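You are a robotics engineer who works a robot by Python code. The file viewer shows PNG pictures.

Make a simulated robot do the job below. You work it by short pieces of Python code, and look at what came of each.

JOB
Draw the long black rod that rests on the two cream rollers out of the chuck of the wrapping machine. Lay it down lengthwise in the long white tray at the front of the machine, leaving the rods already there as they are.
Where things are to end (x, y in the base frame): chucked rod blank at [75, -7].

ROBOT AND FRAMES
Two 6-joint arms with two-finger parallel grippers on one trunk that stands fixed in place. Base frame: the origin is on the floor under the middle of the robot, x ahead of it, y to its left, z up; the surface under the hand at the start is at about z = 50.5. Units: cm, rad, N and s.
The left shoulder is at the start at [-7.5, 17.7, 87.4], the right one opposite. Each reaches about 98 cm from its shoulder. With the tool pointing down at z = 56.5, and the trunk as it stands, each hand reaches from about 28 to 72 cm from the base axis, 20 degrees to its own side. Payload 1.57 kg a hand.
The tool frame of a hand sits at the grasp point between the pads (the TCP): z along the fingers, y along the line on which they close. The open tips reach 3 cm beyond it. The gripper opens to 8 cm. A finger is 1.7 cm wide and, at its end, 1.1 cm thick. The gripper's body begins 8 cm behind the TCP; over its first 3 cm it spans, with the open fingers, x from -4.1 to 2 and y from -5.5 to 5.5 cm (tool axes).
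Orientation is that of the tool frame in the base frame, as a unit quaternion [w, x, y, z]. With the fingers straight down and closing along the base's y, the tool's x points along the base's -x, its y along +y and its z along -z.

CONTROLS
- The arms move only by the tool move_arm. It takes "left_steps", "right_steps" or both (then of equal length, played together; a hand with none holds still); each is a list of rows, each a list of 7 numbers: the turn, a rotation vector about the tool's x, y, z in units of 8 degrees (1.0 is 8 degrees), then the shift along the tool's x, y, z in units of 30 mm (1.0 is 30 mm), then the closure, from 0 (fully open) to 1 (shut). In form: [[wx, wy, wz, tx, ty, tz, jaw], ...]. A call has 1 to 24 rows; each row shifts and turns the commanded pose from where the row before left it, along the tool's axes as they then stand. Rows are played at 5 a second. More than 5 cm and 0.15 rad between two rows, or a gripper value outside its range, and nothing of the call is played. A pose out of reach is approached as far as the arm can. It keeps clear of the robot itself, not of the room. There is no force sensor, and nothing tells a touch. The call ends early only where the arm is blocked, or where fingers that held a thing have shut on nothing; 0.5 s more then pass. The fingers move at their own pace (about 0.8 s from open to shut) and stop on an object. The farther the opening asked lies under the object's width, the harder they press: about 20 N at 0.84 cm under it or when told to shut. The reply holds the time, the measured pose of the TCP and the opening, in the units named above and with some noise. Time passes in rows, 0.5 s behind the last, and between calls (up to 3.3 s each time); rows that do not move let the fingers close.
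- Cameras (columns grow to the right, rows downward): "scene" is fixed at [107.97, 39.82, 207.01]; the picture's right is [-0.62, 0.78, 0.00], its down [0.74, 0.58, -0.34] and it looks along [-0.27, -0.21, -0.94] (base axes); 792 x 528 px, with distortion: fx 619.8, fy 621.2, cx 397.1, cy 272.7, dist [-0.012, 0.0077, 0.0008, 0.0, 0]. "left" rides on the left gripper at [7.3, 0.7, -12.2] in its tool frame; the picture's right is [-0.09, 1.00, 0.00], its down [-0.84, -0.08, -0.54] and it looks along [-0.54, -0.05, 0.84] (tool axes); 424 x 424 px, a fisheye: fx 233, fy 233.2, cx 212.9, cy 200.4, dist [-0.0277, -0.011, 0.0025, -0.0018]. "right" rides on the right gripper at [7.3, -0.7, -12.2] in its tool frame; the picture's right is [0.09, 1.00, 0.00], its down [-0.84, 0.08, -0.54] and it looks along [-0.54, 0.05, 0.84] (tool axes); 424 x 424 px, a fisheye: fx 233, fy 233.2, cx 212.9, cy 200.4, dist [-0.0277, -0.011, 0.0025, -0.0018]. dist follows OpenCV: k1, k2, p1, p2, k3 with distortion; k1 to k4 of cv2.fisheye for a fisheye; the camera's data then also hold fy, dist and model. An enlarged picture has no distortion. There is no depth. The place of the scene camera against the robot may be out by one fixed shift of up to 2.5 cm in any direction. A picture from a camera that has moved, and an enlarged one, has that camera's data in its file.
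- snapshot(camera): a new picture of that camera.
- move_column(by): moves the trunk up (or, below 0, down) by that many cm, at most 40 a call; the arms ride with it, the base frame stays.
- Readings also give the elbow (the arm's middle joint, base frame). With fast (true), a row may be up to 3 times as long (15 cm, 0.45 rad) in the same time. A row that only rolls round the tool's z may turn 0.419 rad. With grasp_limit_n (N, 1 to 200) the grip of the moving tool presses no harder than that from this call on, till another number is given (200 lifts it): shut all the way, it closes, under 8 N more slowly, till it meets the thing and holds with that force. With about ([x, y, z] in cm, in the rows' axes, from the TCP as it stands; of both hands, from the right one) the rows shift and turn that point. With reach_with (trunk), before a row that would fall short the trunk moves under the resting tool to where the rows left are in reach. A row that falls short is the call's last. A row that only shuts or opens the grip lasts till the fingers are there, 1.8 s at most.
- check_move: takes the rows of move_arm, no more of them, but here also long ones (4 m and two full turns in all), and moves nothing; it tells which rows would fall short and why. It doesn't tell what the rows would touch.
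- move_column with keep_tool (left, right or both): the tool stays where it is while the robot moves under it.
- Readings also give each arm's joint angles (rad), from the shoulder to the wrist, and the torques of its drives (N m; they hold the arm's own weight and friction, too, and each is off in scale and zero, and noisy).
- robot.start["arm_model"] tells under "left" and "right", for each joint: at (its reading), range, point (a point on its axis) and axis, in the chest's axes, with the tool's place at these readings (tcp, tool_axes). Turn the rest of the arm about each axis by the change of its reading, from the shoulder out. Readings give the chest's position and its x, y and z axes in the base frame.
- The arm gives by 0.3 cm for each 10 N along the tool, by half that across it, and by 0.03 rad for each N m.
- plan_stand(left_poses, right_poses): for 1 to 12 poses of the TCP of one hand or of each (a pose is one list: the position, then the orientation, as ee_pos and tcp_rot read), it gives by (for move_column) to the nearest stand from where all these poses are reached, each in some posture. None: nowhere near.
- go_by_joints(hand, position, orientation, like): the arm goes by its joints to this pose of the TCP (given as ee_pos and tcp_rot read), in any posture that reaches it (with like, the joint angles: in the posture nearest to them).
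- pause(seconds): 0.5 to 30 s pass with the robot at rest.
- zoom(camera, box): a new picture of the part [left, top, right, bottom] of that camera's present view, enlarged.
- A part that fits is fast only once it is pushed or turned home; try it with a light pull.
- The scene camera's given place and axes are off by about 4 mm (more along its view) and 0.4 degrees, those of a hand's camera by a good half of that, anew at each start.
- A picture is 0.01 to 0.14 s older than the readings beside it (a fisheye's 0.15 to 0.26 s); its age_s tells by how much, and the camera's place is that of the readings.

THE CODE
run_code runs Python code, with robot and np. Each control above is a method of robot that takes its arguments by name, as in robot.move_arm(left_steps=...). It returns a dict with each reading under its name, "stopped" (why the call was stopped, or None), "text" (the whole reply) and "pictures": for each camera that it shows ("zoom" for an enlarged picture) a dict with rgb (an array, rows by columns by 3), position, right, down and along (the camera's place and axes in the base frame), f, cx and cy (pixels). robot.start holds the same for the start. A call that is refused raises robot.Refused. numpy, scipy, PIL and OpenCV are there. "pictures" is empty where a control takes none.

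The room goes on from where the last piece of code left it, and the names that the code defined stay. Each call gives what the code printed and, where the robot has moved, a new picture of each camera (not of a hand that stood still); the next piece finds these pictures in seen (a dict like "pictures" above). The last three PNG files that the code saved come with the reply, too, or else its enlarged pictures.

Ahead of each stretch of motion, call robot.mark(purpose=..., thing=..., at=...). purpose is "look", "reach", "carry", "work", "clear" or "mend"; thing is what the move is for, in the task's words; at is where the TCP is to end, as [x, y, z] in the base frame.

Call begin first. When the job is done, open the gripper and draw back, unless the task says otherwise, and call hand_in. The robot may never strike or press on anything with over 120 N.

Request:
begin()

```text
The code runs in /workdir/runs/start0.
time_s: 0.0
left_ee_pos: [27.6, 38.15, 90.78]
left_tcp_rot: [0.0, -0.001, 1.0, 0.0]
left_finger_gap: 7.99
left_joint angles: [0.604, -0.166, 0.0, 1.639, 0.113, 1.408, -0.613]
left_joint torques: [0.21, -10.55, 0.01, -9.97, -0.16, 0.12, 0.0]
left_elbow: [-5.54, 14.38, 121.56]
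right_ee_pos: [56.92, 1.92, 94.12]
right_tcp_rot: [0.0, -0.001, 1.0, 0.0]
right_finger_gap: 8.02
right_joint angles: [-0.328, 0.75, 0.0, 1.051, -0.065, 1.384, 0.333]
right_joint torques: [-2.6, -20.46, -2.18, -8.65, -0.34, -0.19, -0.08]
right_elbow: [19.21, -9.96, 107.7]
trunk travel left (down, up): [-15.5, 17.2]
chest position: [-10.4, -0.04, 87.95]
chest axes: [[0.9806, 0.0004, -0.1961], [-0.0004, 1.0, 0.0], [0.1961, 0.0001, 0.9806]]
at 0 s; pictures: scene, right, left
```

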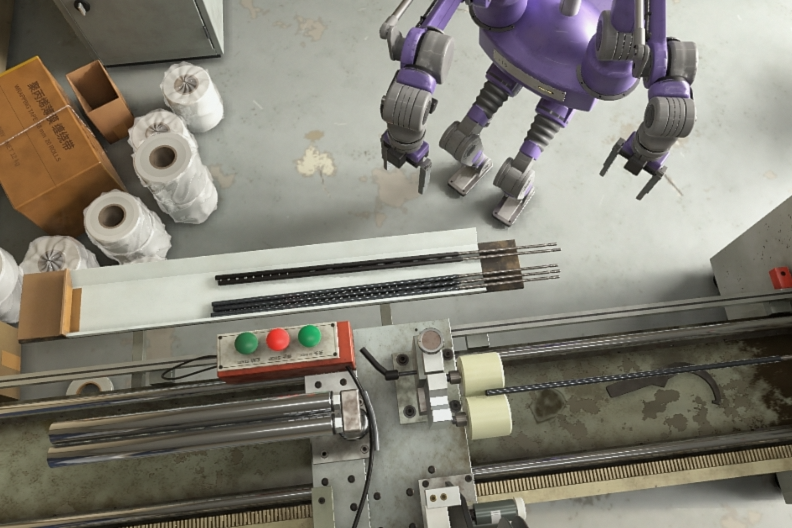

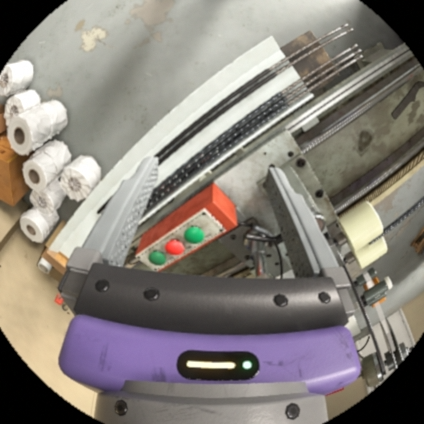

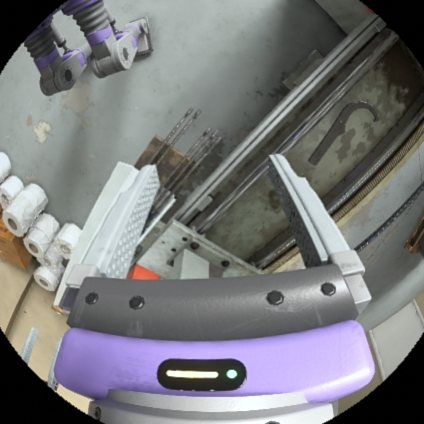

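```python
import numpy as np, cv2
from PIL import Image
s=robot.start
print(s.keys())
for k,v in s['pictures'].items():
    print(k,{a:(b if a!='rgb' else b.shape) for a,b in v.items()})
print(s['arm_model'])
Image.fromarray(s['pictures']['scene']['rgb']).resize((1584,1056),Image.LANCZOS).save('scene0.png')
Image.fromarray(s['pictures']['left']['rgb']).resize((1272,1272),Image.LANCZOS).save('left0.png')
Image.fromarray(s['pictures']['right']['rgb']).resize((1272,1272),Image.LANCZOS).save('right0.png')
```

```text
dict_keys(['stopped', 'text', 'time_s', 'left_ee_pos', 'left_tcp_rot', 'left_finger_gap', 'left_joint angles', 'left_joint torques', 'left_elbow', 'right_ee_pos', 'right_tcp_rot', 'right_finger_gap', 'right_joint angles', 'right_joint torques', 'right_elbow', 'trunk travel left (down, up)', 'chest position', 'chest axes', 'pictures', 'arm_model'])
scene {'position': array([107.97,  39.82, 207.01]), 'right': array([-0.6208,  0.784 ,  0.    ]), 'down': array([ 0.7362,  0.5829, -0.3439]), 'along': array([-0.2696, -0.2135, -0.939 ]), 'f': 619.8, 'cx': 397.1, 'cy': 272.7, 'fy': 621.2, 'dist': array([-0.012 ,  0.0077,  0.0008,  0.    ,  0.    ]), 'model': 'radial', 'age_s': 0.112, 'rgb': (528, 792, 3)}
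right {'position': array([ 49.85,   1.21, 106.47]), 'right': array([-9.230e-02,  9.958e-01, -1.000e-04]), 'down': array([0.8368, 0.0776, 0.542 ]), 'along': array([ 0.5398,  0.0499, -0.8403]), 'f': 233.0, 'cx': 212.9, 'cy': 200.4, 'fy': 233.2, 'dist': array([-0.0277, -0.011 ,  0.0025, -0.0018]), 'model': 'fisheye', 'age_s': 0.2, 'rgb': (424, 424, 3)}
left {'position': array([ 20.49,  38.75, 102.82]), 'right': array([ 9.090e-02,  9.959e-01, -8.000e-04]), 'down': array([ 0.837 , -0.076 ,  0.5418]), 'along': array([ 0.5395, -0.0499, -0.8405]), 'f': 233.0, 'cx': 212.9, 'cy': 200.4, 'fy': 233.2, 'dist': array([-0.0277, -0.011 ,  0.0025, -0.0018]), 'model': 'fisheye', 'age_s': 0.184, 'rgb': (424, 424, 3)}
{'left': {'at': [0.60423, -0.16581, 0.0, 1.63921, 0.11327, 1.40866, -0.61261], 'range': [[-2.25147, 2.25147], [-0.90757, 1.46608], [0.0, 0.0], [0.48869, 2.9147], [-2.86234, 2.86234], [-2.00713, 2.00713], [-3.00197, 3.00197]], 'point': [[3.0, 17.66, -16.19], [3.0, 17.66, 0.0], [1.6, 16.69, 10.15], [-1.66, 14.44, 33.85], [24.35, 32.39, 31.68], [32.58, 38.07, 31.68], [33.85, 38.07, 25.31]], 'axis': [[0.0, 0.0, 1.0], [0.0, 0.0, 0.0], [0.0, 0.0, 0.0], [0.0, 0.0, 0.0], [-0.823, -0.5681, 0.0], [-0.5644, 0.8177, -0.1129], [-0.1962, 0.0, 0.9806]], 'slides': [False, False, False, False, False, False, False], 'tcp': [36.9, 38.07, 10.11], 'tool_axes': [[-0.9806, -0.0007, -0.1962], [-0.0007, 1.0, -0.0001], [0.1962, 0.0, -0.9806]]}, 'right': {'at': [-0.3276, 0.74997, 0.0, 1.05016, -0.0644, 1.38387, 0.33318], 'range': [[-2.25147, 2.25147], [-0.90757, 1.46608], [0.0, 0.0], [0.48869, 2.9147], [-2.86234, 2.86234], [-2.00713, 2.00713], [-3.00197, 3.00197]], 'point': [[3.0, -17.66, -16.19], [3.0, -17.66, 0.0], [9.64, -15.4, 7.53], [25.15, -10.13, 25.11], [51.17, -1.28, 40.87], [60.64, 1.94, 40.87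], [61.91, 1.94, 34.5]], 'axis': [[0.0, 0.0, -1.0], [0.0, 0.0, 0.0], [0.0, 0.0, 0.0], [0.0, 0.0, 0.0], [0.9468, 0.3218, 0.0], [-0.3212, 0.9448, -0.0643], [0.1963, 0.0, -0.9806]], 'slides': [False, False, False, False, False, False, False], 'tcp': [64.96, 1.93, 19.3], 'tool_axes': [[-0.9806, -0.0005, -0.1963], [-0.0005, 1.0, -0.0001], [0.1963, 0.0, -0.9806]]}}
at 0 s; pictures: scene0.png, left0.png, right0.png
```

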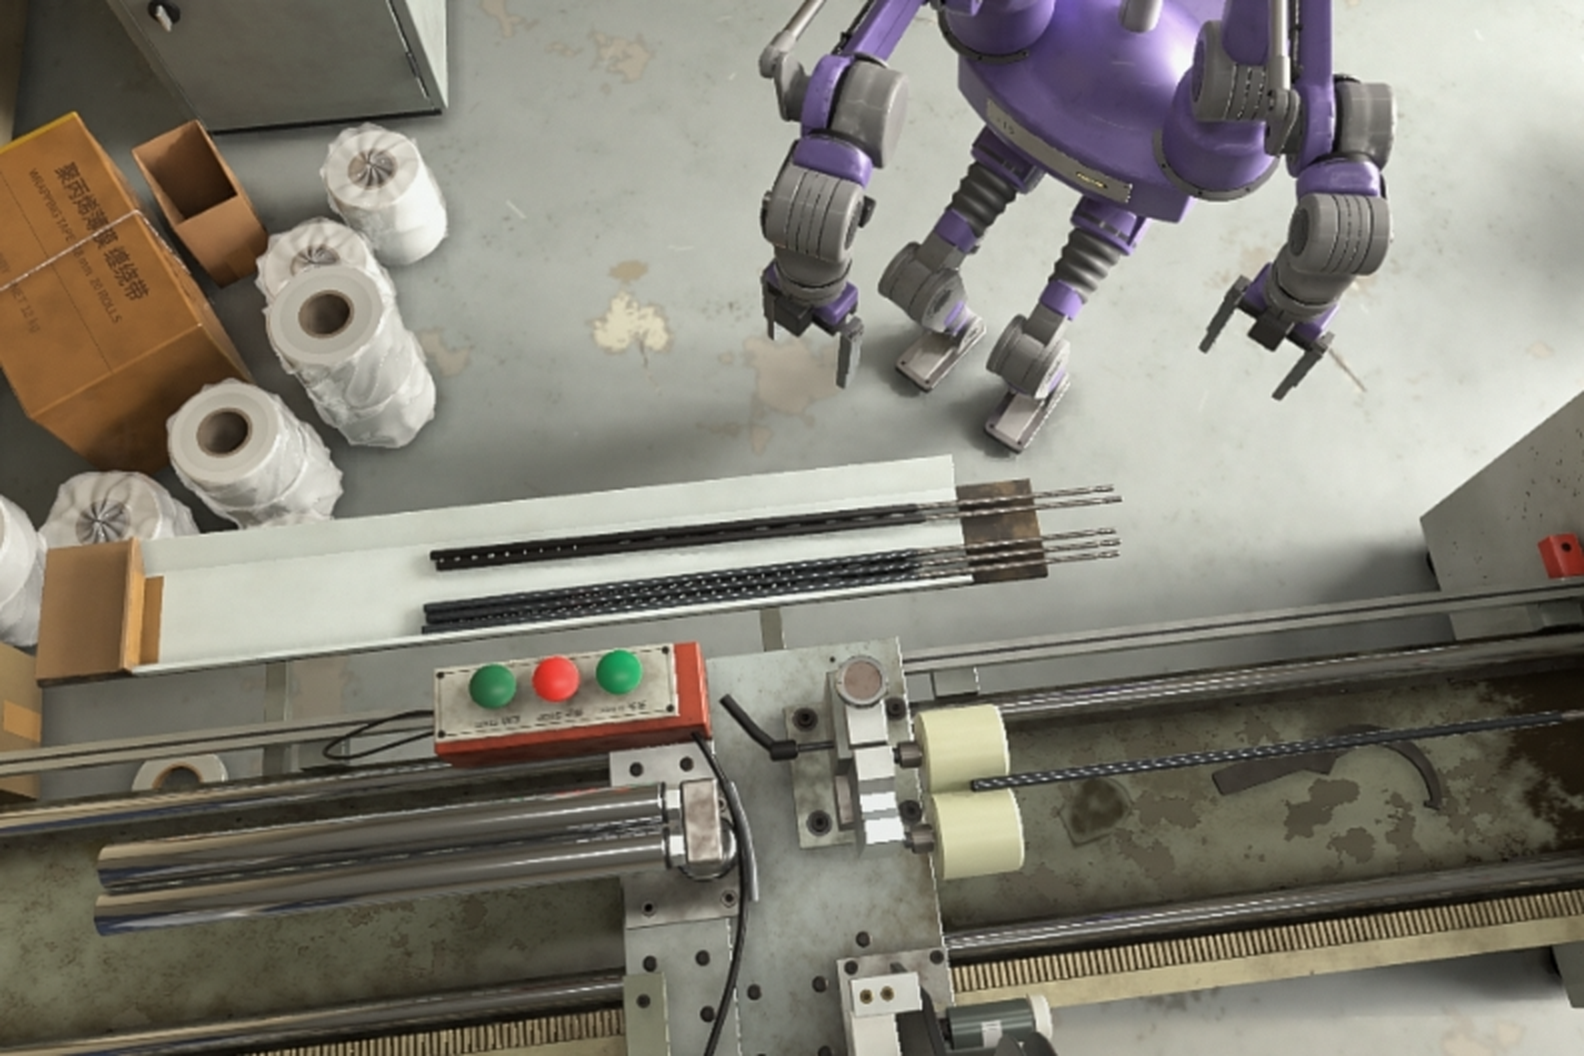

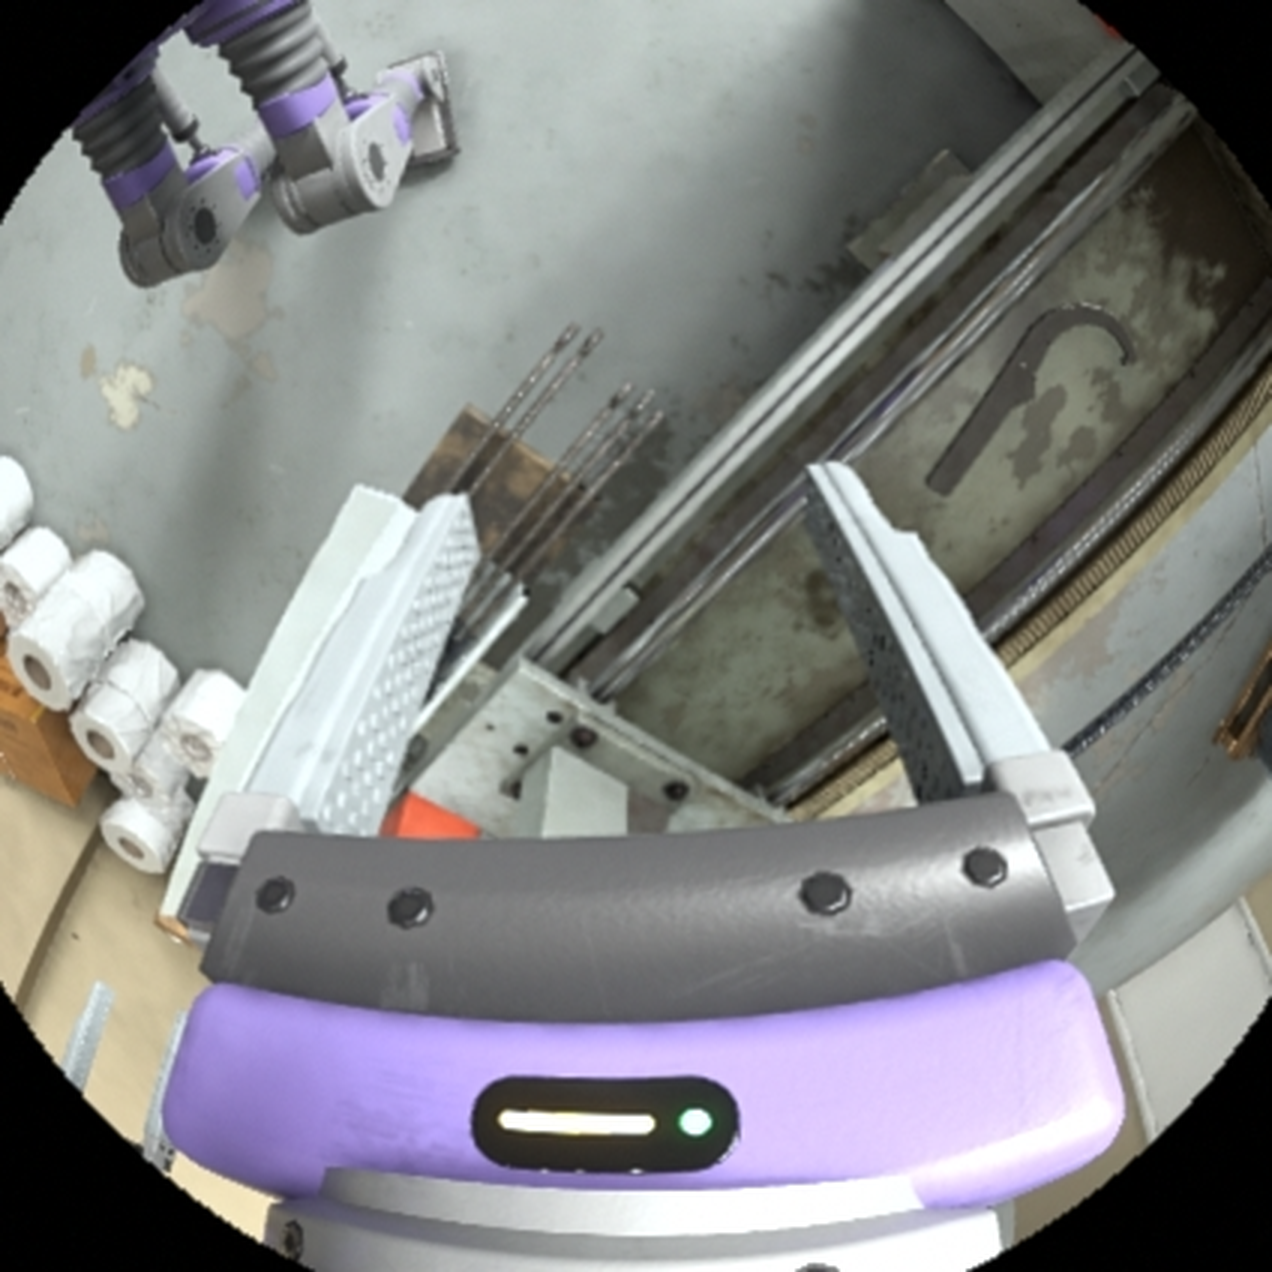

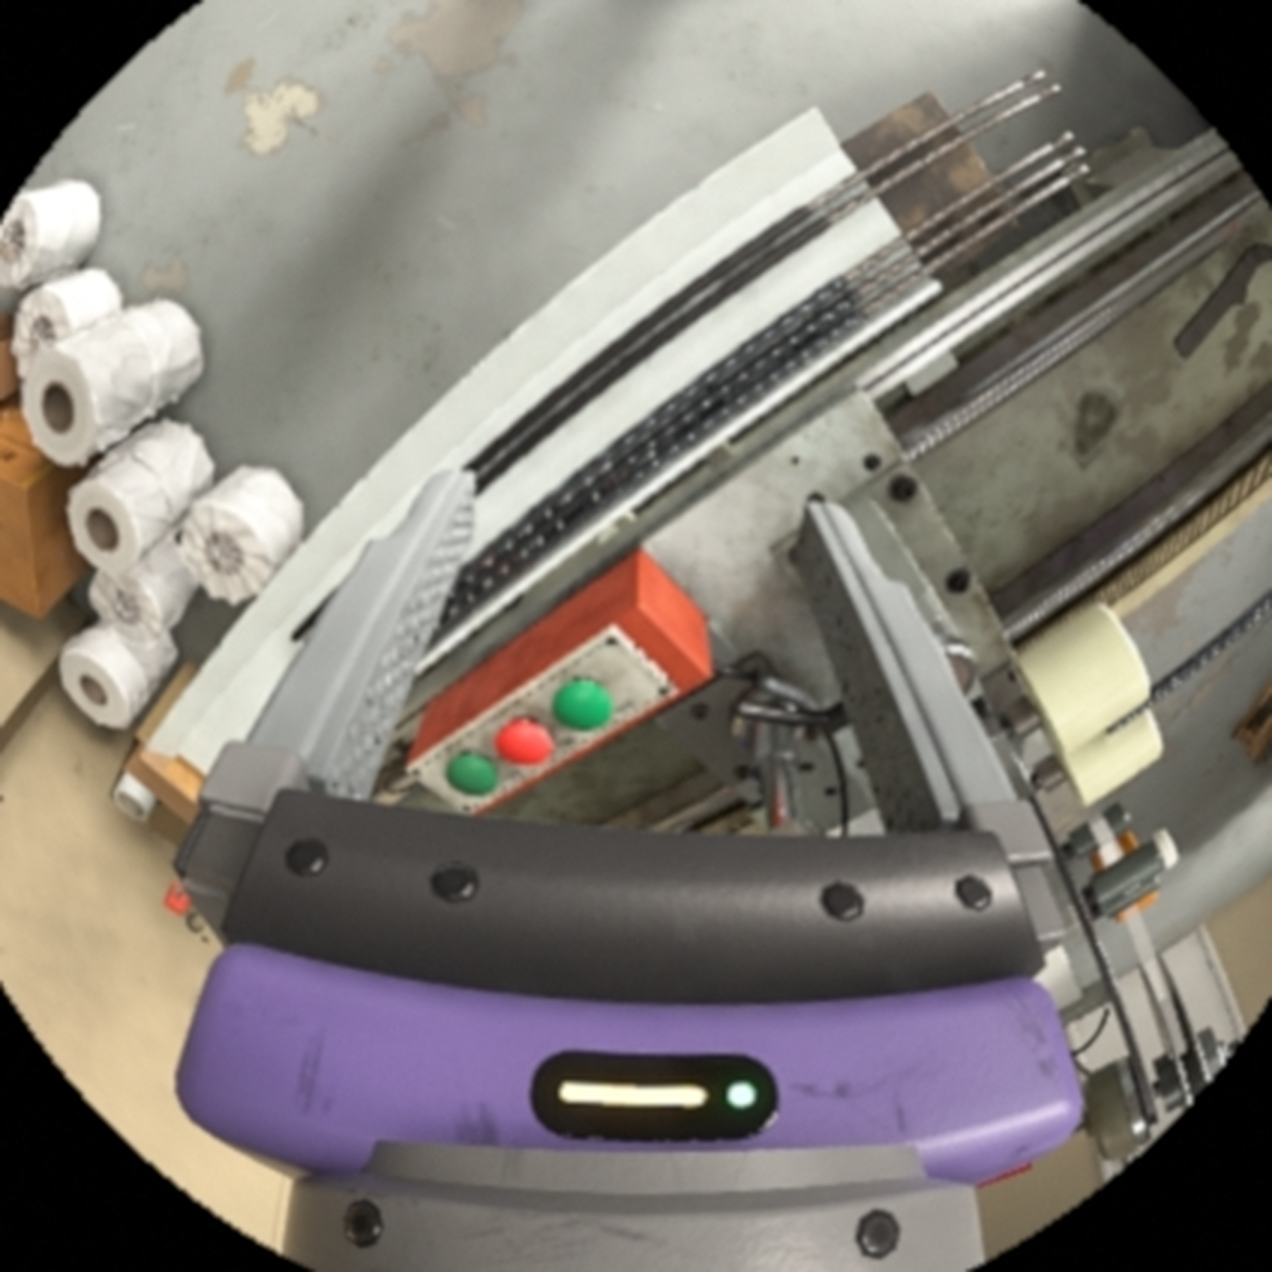

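```python
Z={}
def zoom(cam,box,name):
    r=robot.zoom(camera=cam,box=box)
    p=r['pictures']['zoom']
    Z[name]=p
    Image.fromarray(p['rgb']).save(name+'.png')
    print(name,{a:(b if a!='rgb' else b.shape) for a,b in p.items()})
    return p
zoom('scene',[430,320,590,460],'s_roll')
zoom('scene',[640,250,792,420],'s_right')
zoom('scene',[420,210,580,320],'s_trayend')
```

```text
s_roll {'position': array([107.97,  39.82, 207.01]), 'right': array([-0.6208,  0.784 ,  0.    ]), 'down': array([ 0.7362,  0.5829, -0.3439]), 'along': array([-0.2696, -0.2135, -0.939 ]), 'f': 2319.8, 'cx': -27.2, 'cy': -176.5, 'age_s': 0.112, 'rgb': (524, 792, 3)}
s_right {'position': array([107.97,  39.82, 207.01]), 'right': array([-0.6208,  0.784 ,  0.    ]), 'down': array([ 0.7362,  0.5829, -0.3439]), 'along': array([-0.2696, -0.2135, -0.939 ]), 'f': 1907.3, 'cx': -490.9, 'cy': 70.5, 'age_s': 0.112, 'rgb': (524, 792, 3)}
s_trayend {'position': array([107.97,  39.82, 207.01]), 'right': array([-0.6208,  0.784 ,  0.    ]), 'down': array([ 0.7362,  0.5829, -0.3439]), 'along': array([-0.2696, -0.2135, -0.939 ]), 'f': 2952.9, 'cx': -94.8, 'cy': 298.6, 'age_s': 0.112, 'rgb': (524, 792, 3)}
at 0 s; pictures: s_roll.png, s_right.png, s_trayend.png
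```

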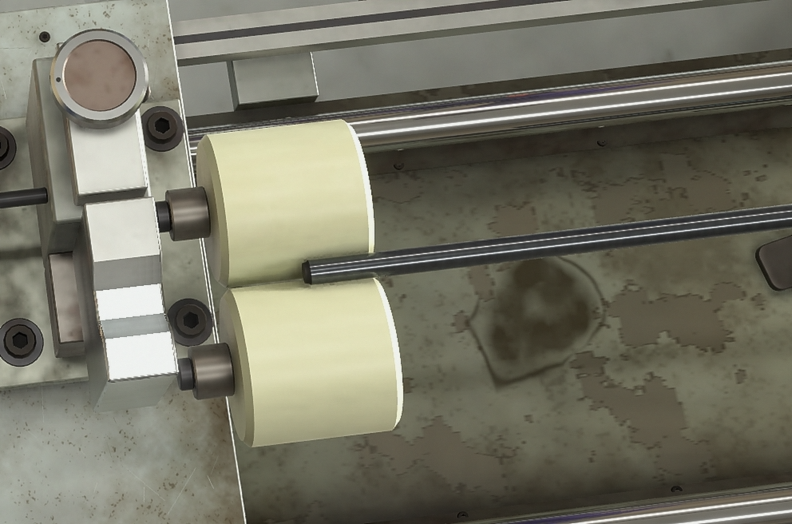

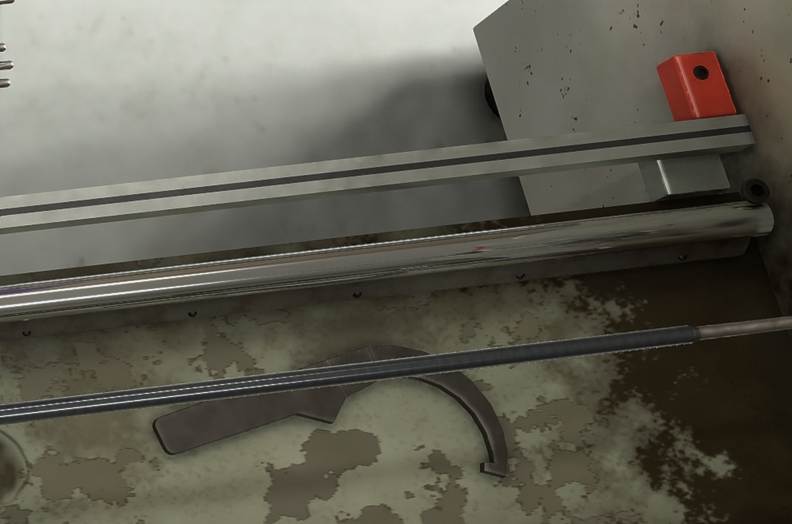

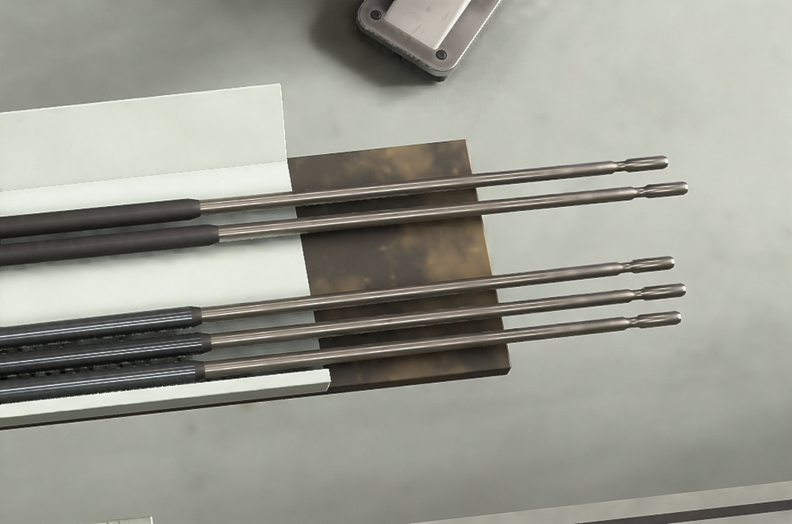

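```python
zoom('right',[320,170,424,280],'r_roll')
zoom('right',[250,10,380,120],'r_trayend')
zoom('left',[120,90,240,210],'l_trayend')
```

```text
r_roll {'position': array([ 49.85,   1.21, 106.47]), 'right': array([-9.230e-02,  9.958e-01, -1.000e-04]), 'down': array([0.8368, 0.0776, 0.542 ]), 'along': array([ 0.5398,  0.0499, -0.8403]), 'f': 432.7, 'cx': -216.9, 'cy': 133.8, 'age_s': 0.2, 'rgb': (424, 424, 3)}
r_trayend {'position': array([ 49.85,   1.21, 106.47]), 'right': array([-9.230e-02,  9.958e-01, -1.000e-04]), 'down': array([0.8368, 0.0776, 0.542 ]), 'along': array([ 0.5398,  0.0499, -0.8403]), 'f': 214.6, 'cx': -36.3, 'cy': 459.9, 'age_s': 0.2, 'rgb': (424, 424, 3)}
l_trayend {'position': array([ 20.49,  38.75, 102.82]), 'right': array([ 9.090e-02,  9.959e-01, -8.000e-04]), 'down': array([ 0.837 , -0.076 ,  0.5418]), 'along': array([ 0.5395, -0.0499, -0.8405]), 'f': 709.2, 'cx': 332.0, 'cy': 392.7, 'age_s': 0.184, 'rgb': (424, 424, 3)}
at 0 s; pictures: r_roll.png, r_trayend.png, l_trayend.png
```

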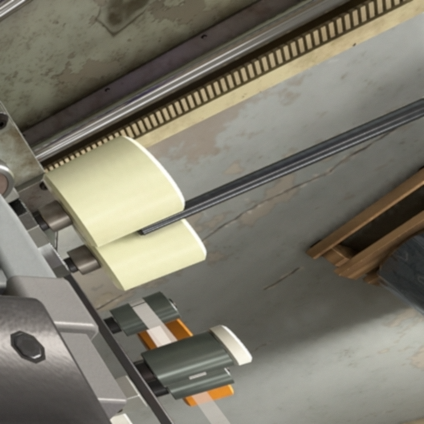

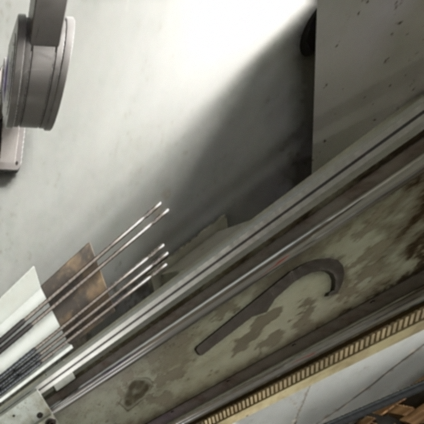

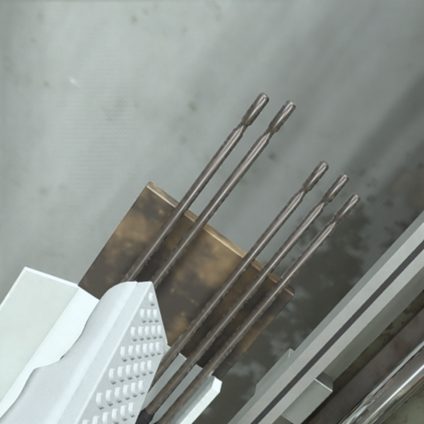

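```python
zoom('left',[330,150,424,270],'l_rod')
zoom('scene',[180,240,340,346],'s_traymid')
zoom('scene',[0,230,220,376],'s_trayfar')
```

```text
l_rod {'position': array([ 20.49,  38.75, 102.82]), 'right': array([ 9.090e-02,  9.959e-01, -8.000e-04]), 'down': array([ 0.837 , -0.076 ,  0.5418]), 'along': array([ 0.5395, -0.0499, -0.8405]), 'f': 474.2, 'cx': -263.4, 'cy': 178.0, 'age_s': 0.184, 'rgb': (424, 424, 3)}
s_traymid {'position': array([107.97,  39.82, 207.01]), 'right': array([-0.6208,  0.784 ,  0.    ]), 'down': array([ 0.7362,  0.5829, -0.3439]), 'along': array([-0.2696, -0.2135, -0.939 ]), 'f': 3061.2, 'cx': 1073.7, 'cy': 162.0, 'age_s': 0.112, 'rgb': (524, 792, 3)}
s_trayfar {'position': array([107.97,  39.82, 207.01]), 'right': array([-0.6208,  0.784 ,  0.    ]), 'down': array([ 0.7362,  0.5829, -0.3439]), 'along': array([-0.2696, -0.2135, -0.939 ]), 'f': 2217.4, 'cx': 1426.1, 'cy': 154.0, 'age_s': 0.112, 'rgb': (524, 792, 3)}
at 0 s; pictures: l_rod.png, s_traymid.png, s_trayfar.png
```

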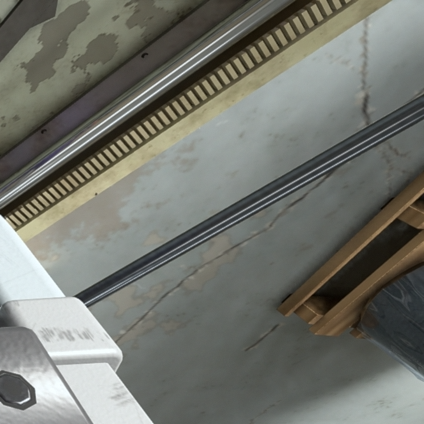

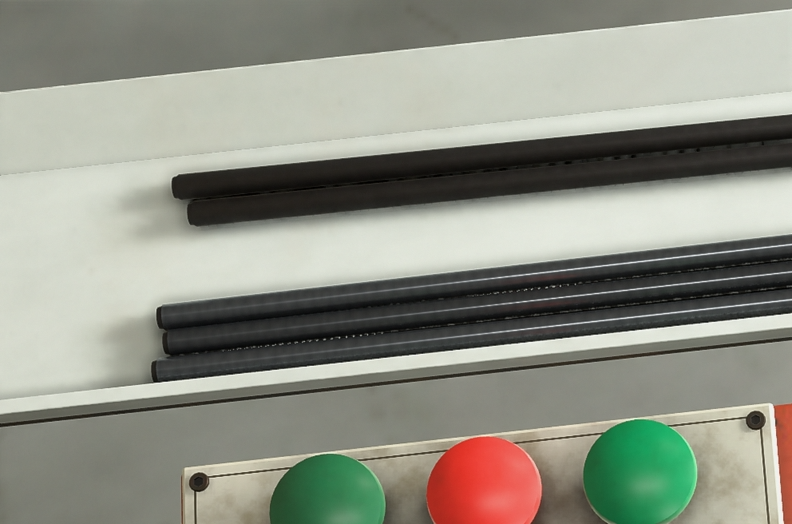

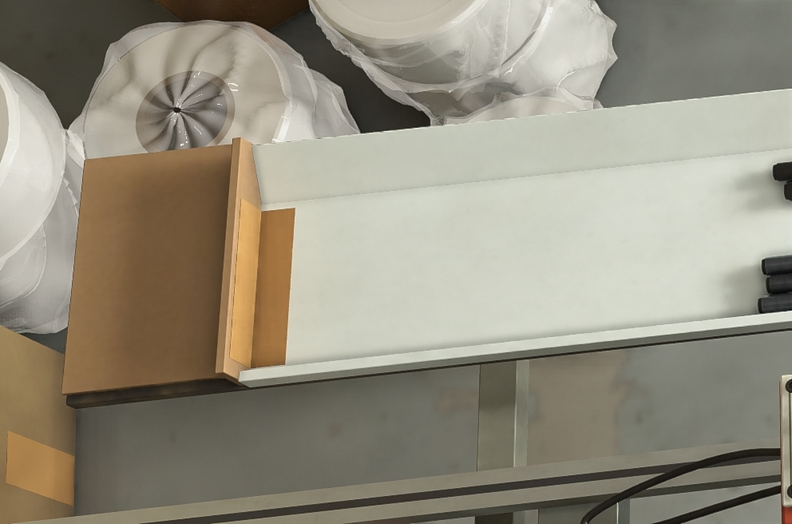

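```python
P0=robot.start['pictures']
def ray(p,u,v):
    f=p['f']; fy=p.get('fy',f)
    if p.get('model')=='fisheye':
        K=np.array([[f,0,p['cx']],[0,fy,p['cy']],[0,0,1]])
        xd=(u-p['cx'])/f; yd=(v-p['cy'])/fy
        td=np.hypot(xd,yd); t=td
        k=p['dist']
        for _ in range(30):
            t=td/(1+k[0]*t**2+k[1]*t**4+k[2]*t**6+k[3]*t**8)
        d=np.array([np.sin(t)*xd/td,np.sin(t)*yd/td,np.cos(t)])
    elif p.get('model')=='radial':
        K=np.array([[f,0,p['cx']],[0,fy,p['cy']],[0,0,1]])
        x,y=cv2.undistortPoints(np.array([[[u,v]]],float),K,np.array(p['dist']))[0,0]
        d=np.array([x,y,1])
    else:
        d=np.array([(u-p['cx'])/f,(v-p['cy'])/fy,1])
    w=d[0]*p['right']+d[1]*p['down']+d[2]*p['along']
    return np.array(p['position'],float),w/np.linalg.norm(w)
def proj(p,X):
    X=np.array(X,float)-p['position']
    c=np.array([X@p['right'],X@p['down'],X@p['along']])
    f=p['f']; fy=p.get('fy',f)
    if p.get('model')=='fisheye':
        r=np.hypot(c[0],c[1]); t=np.arctan2(r,c[2]); k=p['dist']
        td=t*(1+k[0]*t**2+k[1]*t**4+k[2]*t**6+k[3]*t**8)
        return np.array([p['cx']+f*td*c[0]/r,p['cy']+fy*td*c[1]/r])
    x,y=c[0]/c[2],c[1]/c[2]
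    if p.get('model')=='radial':
        k1,k2,p1,p2,k3=p['dist']; r2=x*x+y*y
        g=1+k1*r2+k2*r2**2+k3*r2**3
        x,y=x*g+2*p1*x*y+p2*(r2+2*x*x), y*g+p1*(r2+2*y*y)+2*p2*x*y
    return np.array([p['cx']+f*x,p['cy']+fy*y])
def tri(*obs):
    A=np.zeros((3,3));b=np.zeros(3);R=[]
    for p,u,v in obs:
        o,d=ray(p,u,v);M=np.eye(3)-np.outer(d,d);A+=M;b+=M@o;R.append((o,d))
    X=np.linalg.solve(A,b)
    return X.round(2),[round(float(np.linalg.norm(np.cross(X-o,d))),2) for o,d in R]
def onz(p,u,v,z):
    o,d=ray(p,u,v);return (o+d*(z-o[2])/d[2])
np.set_printoptions(suppress=True,precision=3)
print('tip',tri((Z['s_roll'],306,272),(Z['r_roll'],141,232)))
S=[(667,161),(688,187),(674,262),(685,289),(681,317)]
L=[(265,95),(292,103),(325,164),(346,176),(357,196)]
Rr=[(161,202),(168,210),(164,245),(168,253),(167,264)]
for a,b,c in zip(S,L,Rr):
    print('shank end',tri((Z['s_trayend'],*a),(Z['l_trayend'],*b)),tri((Z['r_trayend'],*c),(Z['l_trayend'],*b)),tri((Z['r_trayend'],*c),(Z['s_trayend'],*a)))
print('board corner',tri((Z['s_trayend'],465,140),(Z['l_trayend'],150,181),(Z['r_trayend'],89,242)),tri((Z['l_trayend'],150,181),(Z['r_trayend'],89,242)))
print('tray rim corner',tri((Z['s_trayend'],280,84),(Z['l_trayend'],24,267),(Z['r_trayend'],34,266)),tri((Z['l_trayend'],24,267),(Z['r_trayend'],34,266)))
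print('tray rim corner2',tri((Z['s_trayend'],329,370),(Z['l_trayend'],221,381),(Z['r_trayend'],72,347)))
print('red btn',tri((P0['scene'],278,339),(P0['right'],175,247)))
print('g btn',tri((P0['scene'],309.5,336),(P0['right'],194,235)))
```

```text
tip (array([79.34, 41.4 , 74.1 ]), [0.02, 0.02])
shank end (array([29.29, 33.28, 50.52]), [0.02, 0.02]) (array([29.31, 33.43, 51.17]), [0.17, 0.17]) (array([29.62, 33.36, 51.4 ]), [0.1, 0.1])
shank end (array([29.95, 35.1 , 50.64]), [0.04, 0.04]) (array([30.03, 35.22, 51.1 ]), [0.21, 0.21]) (array([30.31, 35.17, 51.39]), [0.02, 0.02])
shank end (array([34.3 , 36.99, 50.64]), [0.05, 0.05]) (array([34.33, 37.09, 51.19]), [0.22, 0.22]) (array([34.61, 37.07, 51.41]), [0.06, 0.06])
shank end (array([35.3 , 38.41, 50.66]), [0.02, 0.02]) (array([35.31, 38.51, 51.17]), [0.2, 0.2]) (array([35.59, 38.45, 51.43]), [0.07, 0.07])
shank end (array([36.84, 39.13, 50.65]), [0.05, 0.05]) (array([36.82, 39.2 , 51.25]), [0.2, 0.2]) (array([37.09, 39.2 , 51.41]), [0.09, 0.09])
board corner (array([34.85, 23.62, 49.46]), [0.27, 0.18, 0.24]) (array([34.81, 23.78, 49.43]), [0.16, 0.16])
tray rim corner (array([39.73, 13.46, 52.12]), [0.19, 0.22, 0.26]) (array([39.64, 13.55, 52.27]), [0.21, 0.21])
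tray rim corner2 (array([52.04, 26.03, 51.15]), [0.52, 0.43, 0.51])
red btn (array([97.07, -5.6 , 59.21]), [0.32, 0.32])
g btn (array([91.74, -0.19, 59.3 ]), [0.16, 0.16])
at 0 s; pictures: none, as the robot has not moved
```

```python
for z in (50.6,51.0):
  print(z)
  E=[(172,187),(188,213),(156,317),(163,343),(151,371)]
  B=[(201,208),(218,233),(201,315),(211,341),(204,368)]
  for a,e,b in zip(S,E,B):
    A=onz(Z['s_trayend'],*a,z);Ee=onz(Z['s_traymid'],*e,z+0.1);Bb=onz(Z['s_trayend'],*b,z)
    d=A-Ee
    print(A,Ee,'len',np.linalg.norm(d),'black',np.linalg.norm(Bb-Ee),'ang',np.degrees(np.arctan2(d[1],d[0])),'mid',(A+Ee)/2)
T=onz(Z['s_roll'],303,272,74.1)
for pt in [(Z['s_roll'],790,216),(Z['s_right'],0,414),(Z['s_right'],699,333),(Z['s_right'],790,323)]:
    X=onz(*pt,74.1);d=X-T;print(X,np.linalg.norm(d),np.degrees(np.arctan2(d[1],d[0])))
# rod line as intersect of planes
def plane(p,a,b):
    o,d1=ray(p,*a);_,d2=ray(p,*b);n=np.cross(d1,d2);n/=np.linalg.norm(n);return n,n@o
o,d1=ray(Z['s_roll'],303,272);_,d2=ray(Z['s_right'],699,333);n=np.cross(d1,d2);n/=np.linalg.norm(n);c=n@o
for p,pts in [(Z['l_rod'],[(80,299),(423,107)]),(Z['r_roll'],[(141,232),(423,108)])]:
    for q in pts:
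        oo,dd=ray(p,*q);print(oo+dd*(c-n@oo)/(n@dd))
```

```text
50.6
[29.329 33.312 50.6  ] [ 94.572 -33.152  50.7  ] len 93.13498344982513 black 66.13436873241315 ang 134.46911073868068 mid [61.95  0.08 50.65]
[29.935 35.142 50.6  ] [ 95.111 -31.429  50.7  ] len 93.16449111820748 black 66.02893055599621 ang 134.3934297991604 mid [62.523  1.857 50.65 ]
[34.286 37.041 50.6  ] [100.417 -28.661  50.7  ] len 93.22088164170256 black 66.11834514858745 ang 135.1862047761822 mid [67.351  4.19  50.65 ]
[35.27  38.426 50.6  ] [101.227 -27.354  50.7  ] len 93.15292177272659 black 66.09215466040516 ang 135.07699606719567 mid [68.248  5.536 50.65 ]
[36.821 39.173 50.6  ] [102.738 -26.768  50.7  ] len 93.23744695259191 black 66.11568412930538 ang 134.98934512272297 mid [69.78   6.203 50.65 ]
51.0
[29.53  33.329 51.   ] [ 94.606 -32.965  51.1  ] len 92.8967322219936 black 65.96516842512074 ang 134.46917196999416 mid [62.068  0.182 51.05 ]
[30.135 35.154 51.   ] [ 95.144 -31.247  51.1  ] len 92.92616569378885 black 65.86000124853348 ang 134.39348934976155 mid [62.639  1.954 51.05 ]
[34.474 37.048 51.   ] [100.436 -28.486  51.1  ] len 92.98241038150846 black 65.94918555046807 ang 135.18625912068828 mid [67.455  4.281 51.05 ]
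[35.455 38.43  51.   ] [101.244 -27.182  51.1  ] len 92.91462471546131 black 65.92306247608265 ang 135.07704885743695 mid [68.35   5.624 51.05 ]
[37.003 39.175 51.   ] [102.751 -26.597  51.1  ] len 92.99893253192461 black 65.94653062787464 ang 134.9893963043904 mid [69.877  6.289 51.05 ]
[59.49 61.32 74.1 ] 28.319569762564942 134.8614647301859
[68.56  52.204 74.1  ] 15.460800658197641 134.86616963581207
[33.105 87.769 74.1  ] 65.67957277689351 134.9002705382603
[28.449 92.494 74.1  ] 72.31353496836925 134.87120078257138
[54.692 65.978 73.466]
[37.722 83.051 73.683]
[79.316 41.401 74.117]
[63.01  57.734 73.97 ]
at 0 s; pictures: none, as the robot has not moved
```

```python
zoom('left',[340,40,424,200],'l_chuck')
zoom('scene',[400,330,500,440],'s_bracket')
zoom('scene',[590,120,690,210],'s_lhand')
```

```text
l_chuck {'position': array([ 20.49,  38.75, 102.82]), 'right': array([ 0.091,  0.996, -0.001]), 'down': array([ 0.837, -0.076,  0.542]), 'along': array([ 0.539, -0.05 , -0.841]), 'f': 197.9, 'cx': -0.6, 'cy': 424.1, 'age_s': 0.184, 'rgb': (424, 424, 3)}
s_bracket {'position': array([107.97,  39.82, 207.01]), 'right': array([-0.621,  0.784,  0.   ]), 'down': array([ 0.736,  0.583, -0.344]), 'along': array([-0.27 , -0.213, -0.939]), 'f': 2955.2, 'cx': 143.4, 'cy': -272.6, 'age_s': 0.112, 'rgb': (524, 792, 3)}
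s_lhand {'position': array([107.97,  39.82, 207.01]), 'right': array([-0.621,  0.784,  0.   ]), 'down': array([ 0.736,  0.583, -0.344]), 'along': array([-0.27 , -0.213, -0.939]), 'f': 3596.3, 'cx': -1016.8, 'cy': 887.5, 'age_s': 0.112, 'rgb': (524, 792, 3)}
at 0 s; pictures: l_chuck.png, s_bracket.png, s_lhand.png
```

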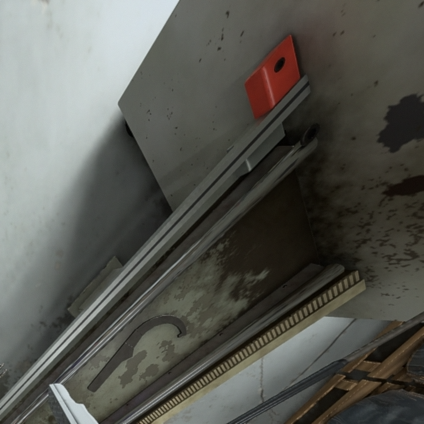

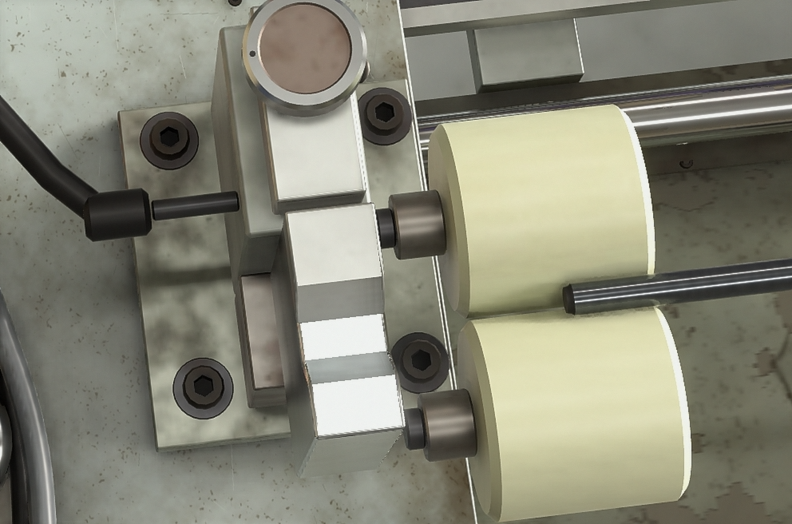

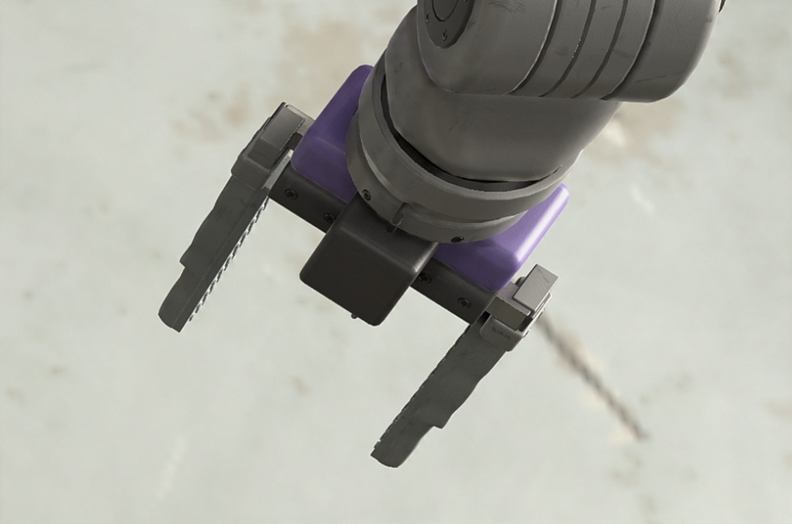

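```python
zoom('left',[340,0,424,200],'l_chuck2')
zoom('right',[340,0,424,200],'r_chuck2')
zoom('right',[300,190,400,290],'r_bracket')
```

```text
l_chuck2 {'position': array([ 20.49,  38.75, 102.82]), 'right': array([ 0.091,  0.996, -0.001]), 'down': array([ 0.837, -0.076,  0.542]), 'along': array([ 0.539, -0.05 , -0.841]), 'f': 197.9, 'cx': -0.6, 'cy': 424.1, 'age_s': 0.184, 'rgb': (424, 424, 3)}
r_chuck2 {'position': array([ 49.85,   1.21, 106.47]), 'right': array([-0.092,  0.996, -0.   ]), 'down': array([0.837, 0.078, 0.542]), 'along': array([ 0.54,  0.05, -0.84]), 'f': 197.9, 'cx': -0.6, 'cy': 424.1, 'age_s': 0.2, 'rgb': (424, 424, 3)}
r_bracket {'position': array([ 49.85,   1.21, 106.47]), 'right': array([-0.092,  0.996, -0.   ]), 'down': array([0.837, 0.078, 0.542]), 'along': array([ 0.54,  0.05, -0.84]), 'f': 539.2, 'cx': -212.8, 'cy': 75.6, 'age_s': 0.2, 'rgb': (424, 424, 3)}
at 0 s; pictures: l_chuck2.png, r_chuck2.png, r_bracket.png
```

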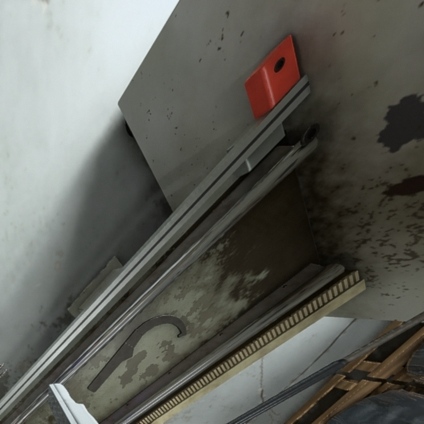

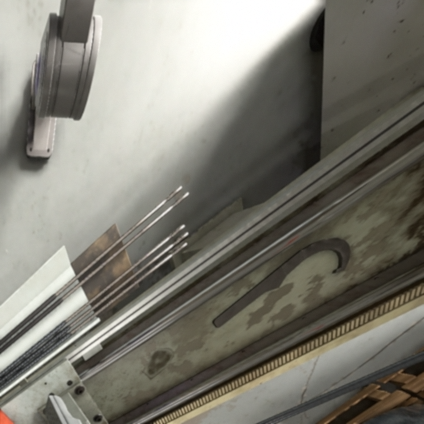

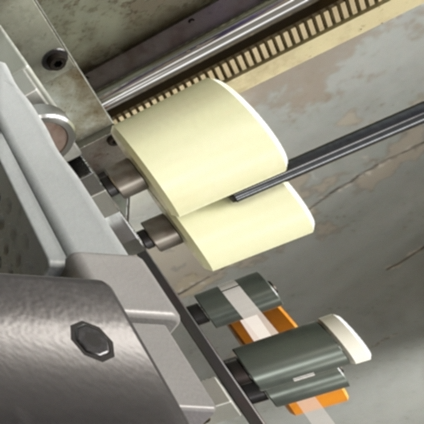

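```python
ang=np.radians(134.9)
A=np.array([np.cos(ang),np.sin(ang),0]);N=np.array([np.sin(ang),-np.cos(ang),0]);UP=np.array([0,0,1.])
def m(X): X=np.array(X,float);return np.array([X@A,X@N,X[2]])
def w(a,n,z): return a*A+n*N+z*UP
def trim(*o):
    X,e=tri(*o);return m(X),e
print('tip',m(T),'goal',m([75,-7,50]))
print('rail end',trim((Z['s_right'],748,116),(Z['l_chuck'],305,76)))
print('red bolt',trim((Z['s_right'],701,72),(Z['l_chuck'],280,65)))
print('wall bolt',trim((Z['s_right'],756,189),(Z['l_chuck'],310,133)))
print('dial',trim((Z['s_bracket'],305,47),(Z['r_bracket'],50,131)))
print('roller hub1',trim((Z['s_bracket'],417,224),(Z['r_bracket'],127,182)))
print('roller hub2',trim((Z['s_bracket'],447,426),(Z['r_bracket'],161,234)))
print('bolt',trim((Z['s_bracket'],386,113),(Z['r_bracket'],55,60)))
print('red btn',trim((P0['scene'],278,339),(P0['right'],175,247)))
print('box corner',trim((P0['scene'],696/2,642/2),(P0['right'],640/3,550/3)))
for nm,(u,v),z in [('rim near',(280,84),52.1),('floor near',(287,161),49.8),('rim far',(329,370),52.1),('floor far',(331,390),49.5)]:
    print(nm,m(onz(Z['s_trayend'],u,v,z)))
print('tray far end',m(onz(Z['s_trayfar'],262,208,49.9)))
zoom('scene',[470,365,558,415],'s_tip')
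zoom('scene',[704,335,792,385],'s_junc')
zoom('scene',[290,250,400,320],'s_lane')
```

```text
tip [-26.877  85.404  74.1  ] goal [-57.899  48.184  50.   ]
rail end (array([71.016, 61.72 , 41.76 ]), [0.06, 0.06])
red bolt (array([68.109, 57.1  , 42.05 ]), [0.19, 0.19])
wall bolt (array([67.847, 69.008, 44.14 ]), [0.17, 0.17])
dial (array([-36.036,  71.962,  71.04 ]), [0.57, 0.57])
roller hub1 (array([-32.69 ,  80.929,  71.81 ]), [0.03, 0.03])
roller hub2 (array([-32.674,  90.051,  71.51 ]), [0.06, 0.06])
bolt (array([-31.918,  73.496,  61.75 ]), [0.33, 0.33])
red btn (array([-72.486,  64.806,  59.21 ]), [0.32, 0.32])
box corner (array([-54.902,  59.74 ,  49.85 ]), [0.99, 0.99])
rim near [-18.696  37.633  52.1  ]
floor near [-18.623  41.489  49.8  ]
rim far [-18.722  55.072  52.1  ]
floor far [-18.312  55.425  49.5  ]
tray far end [-128.458   41.797   49.9  ]
s_tip {'position': array([107.97,  39.82, 207.01]), 'right': array([-0.621,  0.784,  0.   ]), 'down': array([ 0.736,  0.583, -0.344]), 'along': array([-0.27 , -0.213, -0.939]), 'f': 5573.2, 'cx': -656.1, 'cy': -791.0, 'age_s': 0.112, 'rgb': (524, 792, 3)}
s_junc {'position': array([107.97,  39.82, 207.01]), 'right': array([-0.621,  0.784,  0.   ]), 'down': array([ 0.736,  0.583, -0.344]), 'along': array([-0.27 , -0.213, -0.939]), 'f': 5541.5, 'cx': -2751.0, 'cy': -517.9, 'age_s': 0.112, 'rgb': (524, 792, 3)}
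s_lane {'position': array([107.97,  39.82, 207.01]), 'right': array([-0.621,  0.784,  0.   ]), 'down': array([ 0.736,  0.583, -0.344]), 'along': array([-0.27 , -0.213, -0.939]), 'f': 4458.6, 'cx': 770.7, 'cy': 173.5, 'age_s': 0.112, 'rgb': (524, 792, 3)}
at 0 s; pictures: s_tip.png, s_junc.png, s_lane.png
```

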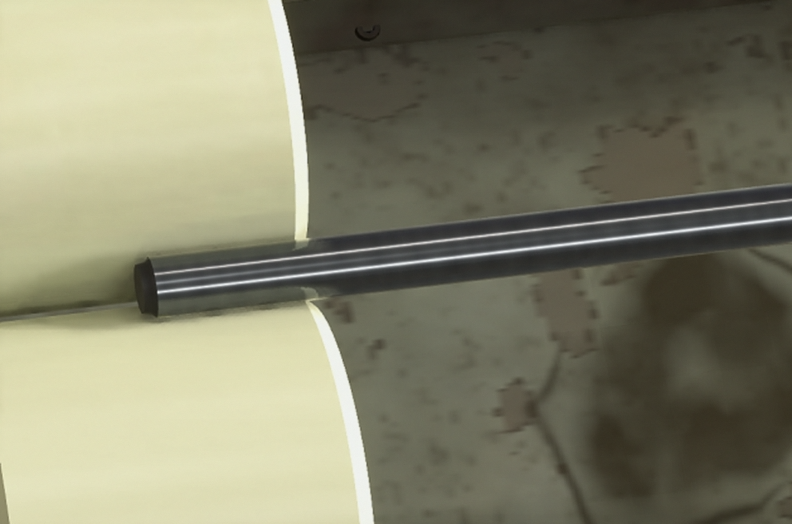

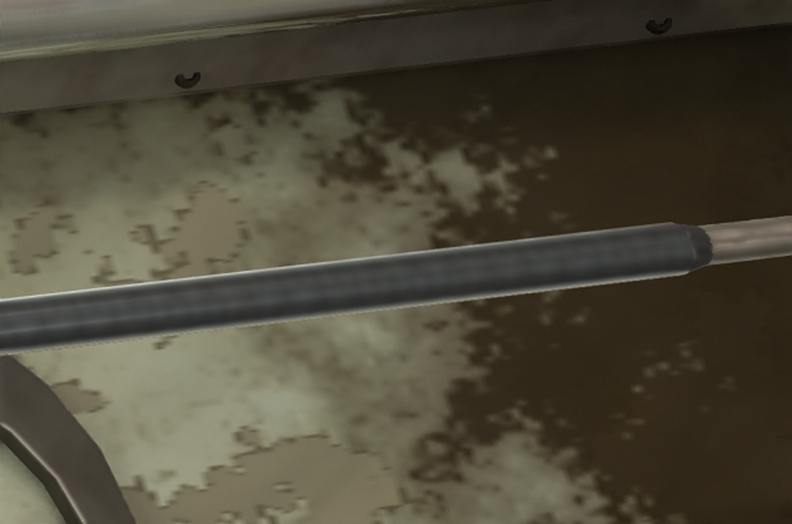

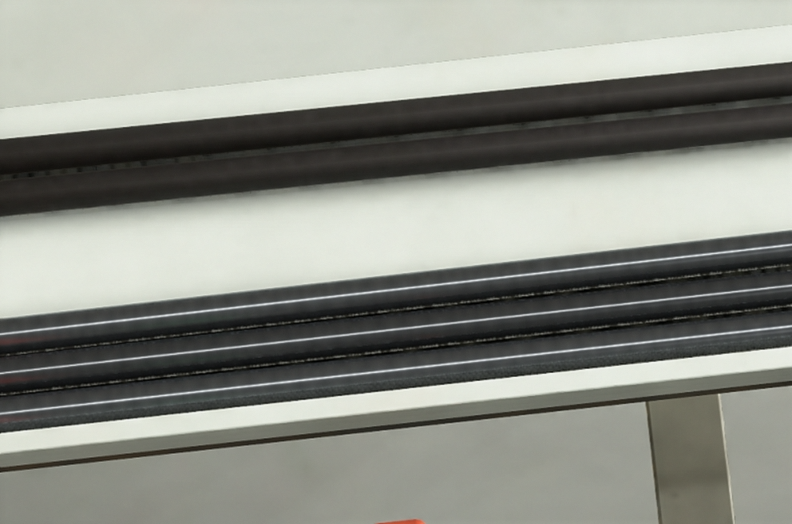

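```python
from scipy.spatial.transform import Rotation as Rot, Slerp
def q2R(q): return Rot.from_quat([q[1],q[2],q[3],q[0]])
def R2q(R): x,y,z,w_=R.as_quat();return [float(w_),float(x),float(y),float(z)]
Rm=Rot.from_matrix(np.c_[A,N,-UP])
print(np.linalg.det(np.c_[A,N,-UP]))
def ori(roll,pitch):
    # pitch: fingers lean toward -A; roll: fingers lean toward +N (about the rod)
    R=Rm*Rot.from_rotvec([-np.radians(roll),0,0])*Rot.from_rotvec([0,-np.radians(pitch),0])
    return R
print(m(ori(15,10).apply([0,0,1])),m(ori(15,10).apply([0,1,0])))
def rows(p,R,poses):
    out=[]
    for (p2,R2,j) in poses:
        t=R.inv().apply(np.array(p2)-p)/3; wv=(R.inv()*R2).as_rotvec()/np.radians(8)
        out.append([*map(float,wv),*map(float,t),float(j)]);p,R=np.array(p2),R2
    return out
st=robot.start
pL=np.array(st['left_ee_pos']);RL=q2R(st['left_tcp_rot'])
pR=np.array(st['right_ee_pos']);RR=q2R(st['right_tcp_rot'])
D=2.3
def tcp(G,R,D=D): return G-R.apply([0,0,D])
for pitch in (0,8,15):
  for roll in (0,10,18):
    R=ori(roll,pitch);r=robot.check_move(left_steps=rows(pL,RL,[(tcp(w(15,85.4,74),R),R,0)]))
    print('grasp',pitch,roll,r['text'])
  R=ori(0,pitch);r=robot.check_move(left_steps=rows(pL,RL,[(tcp(w(-49,48.2,50.6),R),R,0)]))
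  print('place',pitch,r['text'])
  R1=ori(15,pitch)
  print(robot.plan_stand(left_poses=[[*map(float,tcp(w(15,85.4,74),R1)),*R2q(R1)],[*map(float,tcp(w(-49,48.2,50.6),R)),*R2q(R)]])['text'])
```

```text
1.0
[-0.174  0.255 -0.951] [-0.     0.966  0.259]
grasp 0 0 left hand would fall short: row 1 (row 1: the arm is stretched; short by 4.3 cm and 0.087 rad; the last pose is in reach with the trunk moved by 15.0 cm; with reach_with the robot looks for a place from which the rows are in reach)
grasp 0 10 every row is in reach
grasp 0 18 every row is in reach
place 0 left hand would fall short: row 1 (row 1: joint 2 at its end (1 is at the shoulder); short by 4.4 cm and 0.052 rad; no clear posture reaches the last pose from here; it does with the tool turned by [0.0, -0.524, 0.0] rad about the base axes; with reach_with the robot looks for a place from which the rows are in reach)
by: None
grasp 8 0 left hand would fall short: row 1 (row 1: the arm is stretched; short by 4.0 cm and 0.07 rad; the last pose is in reach with the trunk moved by 15.0 cm; with reach_with the robot looks for a place from which the rows are in reach)
grasp 8 10 every row is in reach
grasp 8 18 every row is in reach
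place 8 left hand would fall short: row 1 (row 1: joint 2 at its end (1 is at the shoulder); short by 1.0 cm and 0.017 rad; the last pose is in reach with the trunk moved by -5.0 cm; with reach_with the robot looks for a place from which the rows are in reach)
by: None
grasp 15 0 left hand would fall short: row 1 (row 1: the arm is stretched; short by 3.7 cm and 0.07 rad; no clear posture reaches the last pose from here; it does with the tool turned by [0.349, -0.367, 0.14] rad about the base axes; with reach_with the robot looks for a place from which the rows are in reach)
grasp 15 10 every row is in reach
grasp 15 18 every row is in reach
place 15 every row is in reach
by: None
at 0 s; pictures: scene
```

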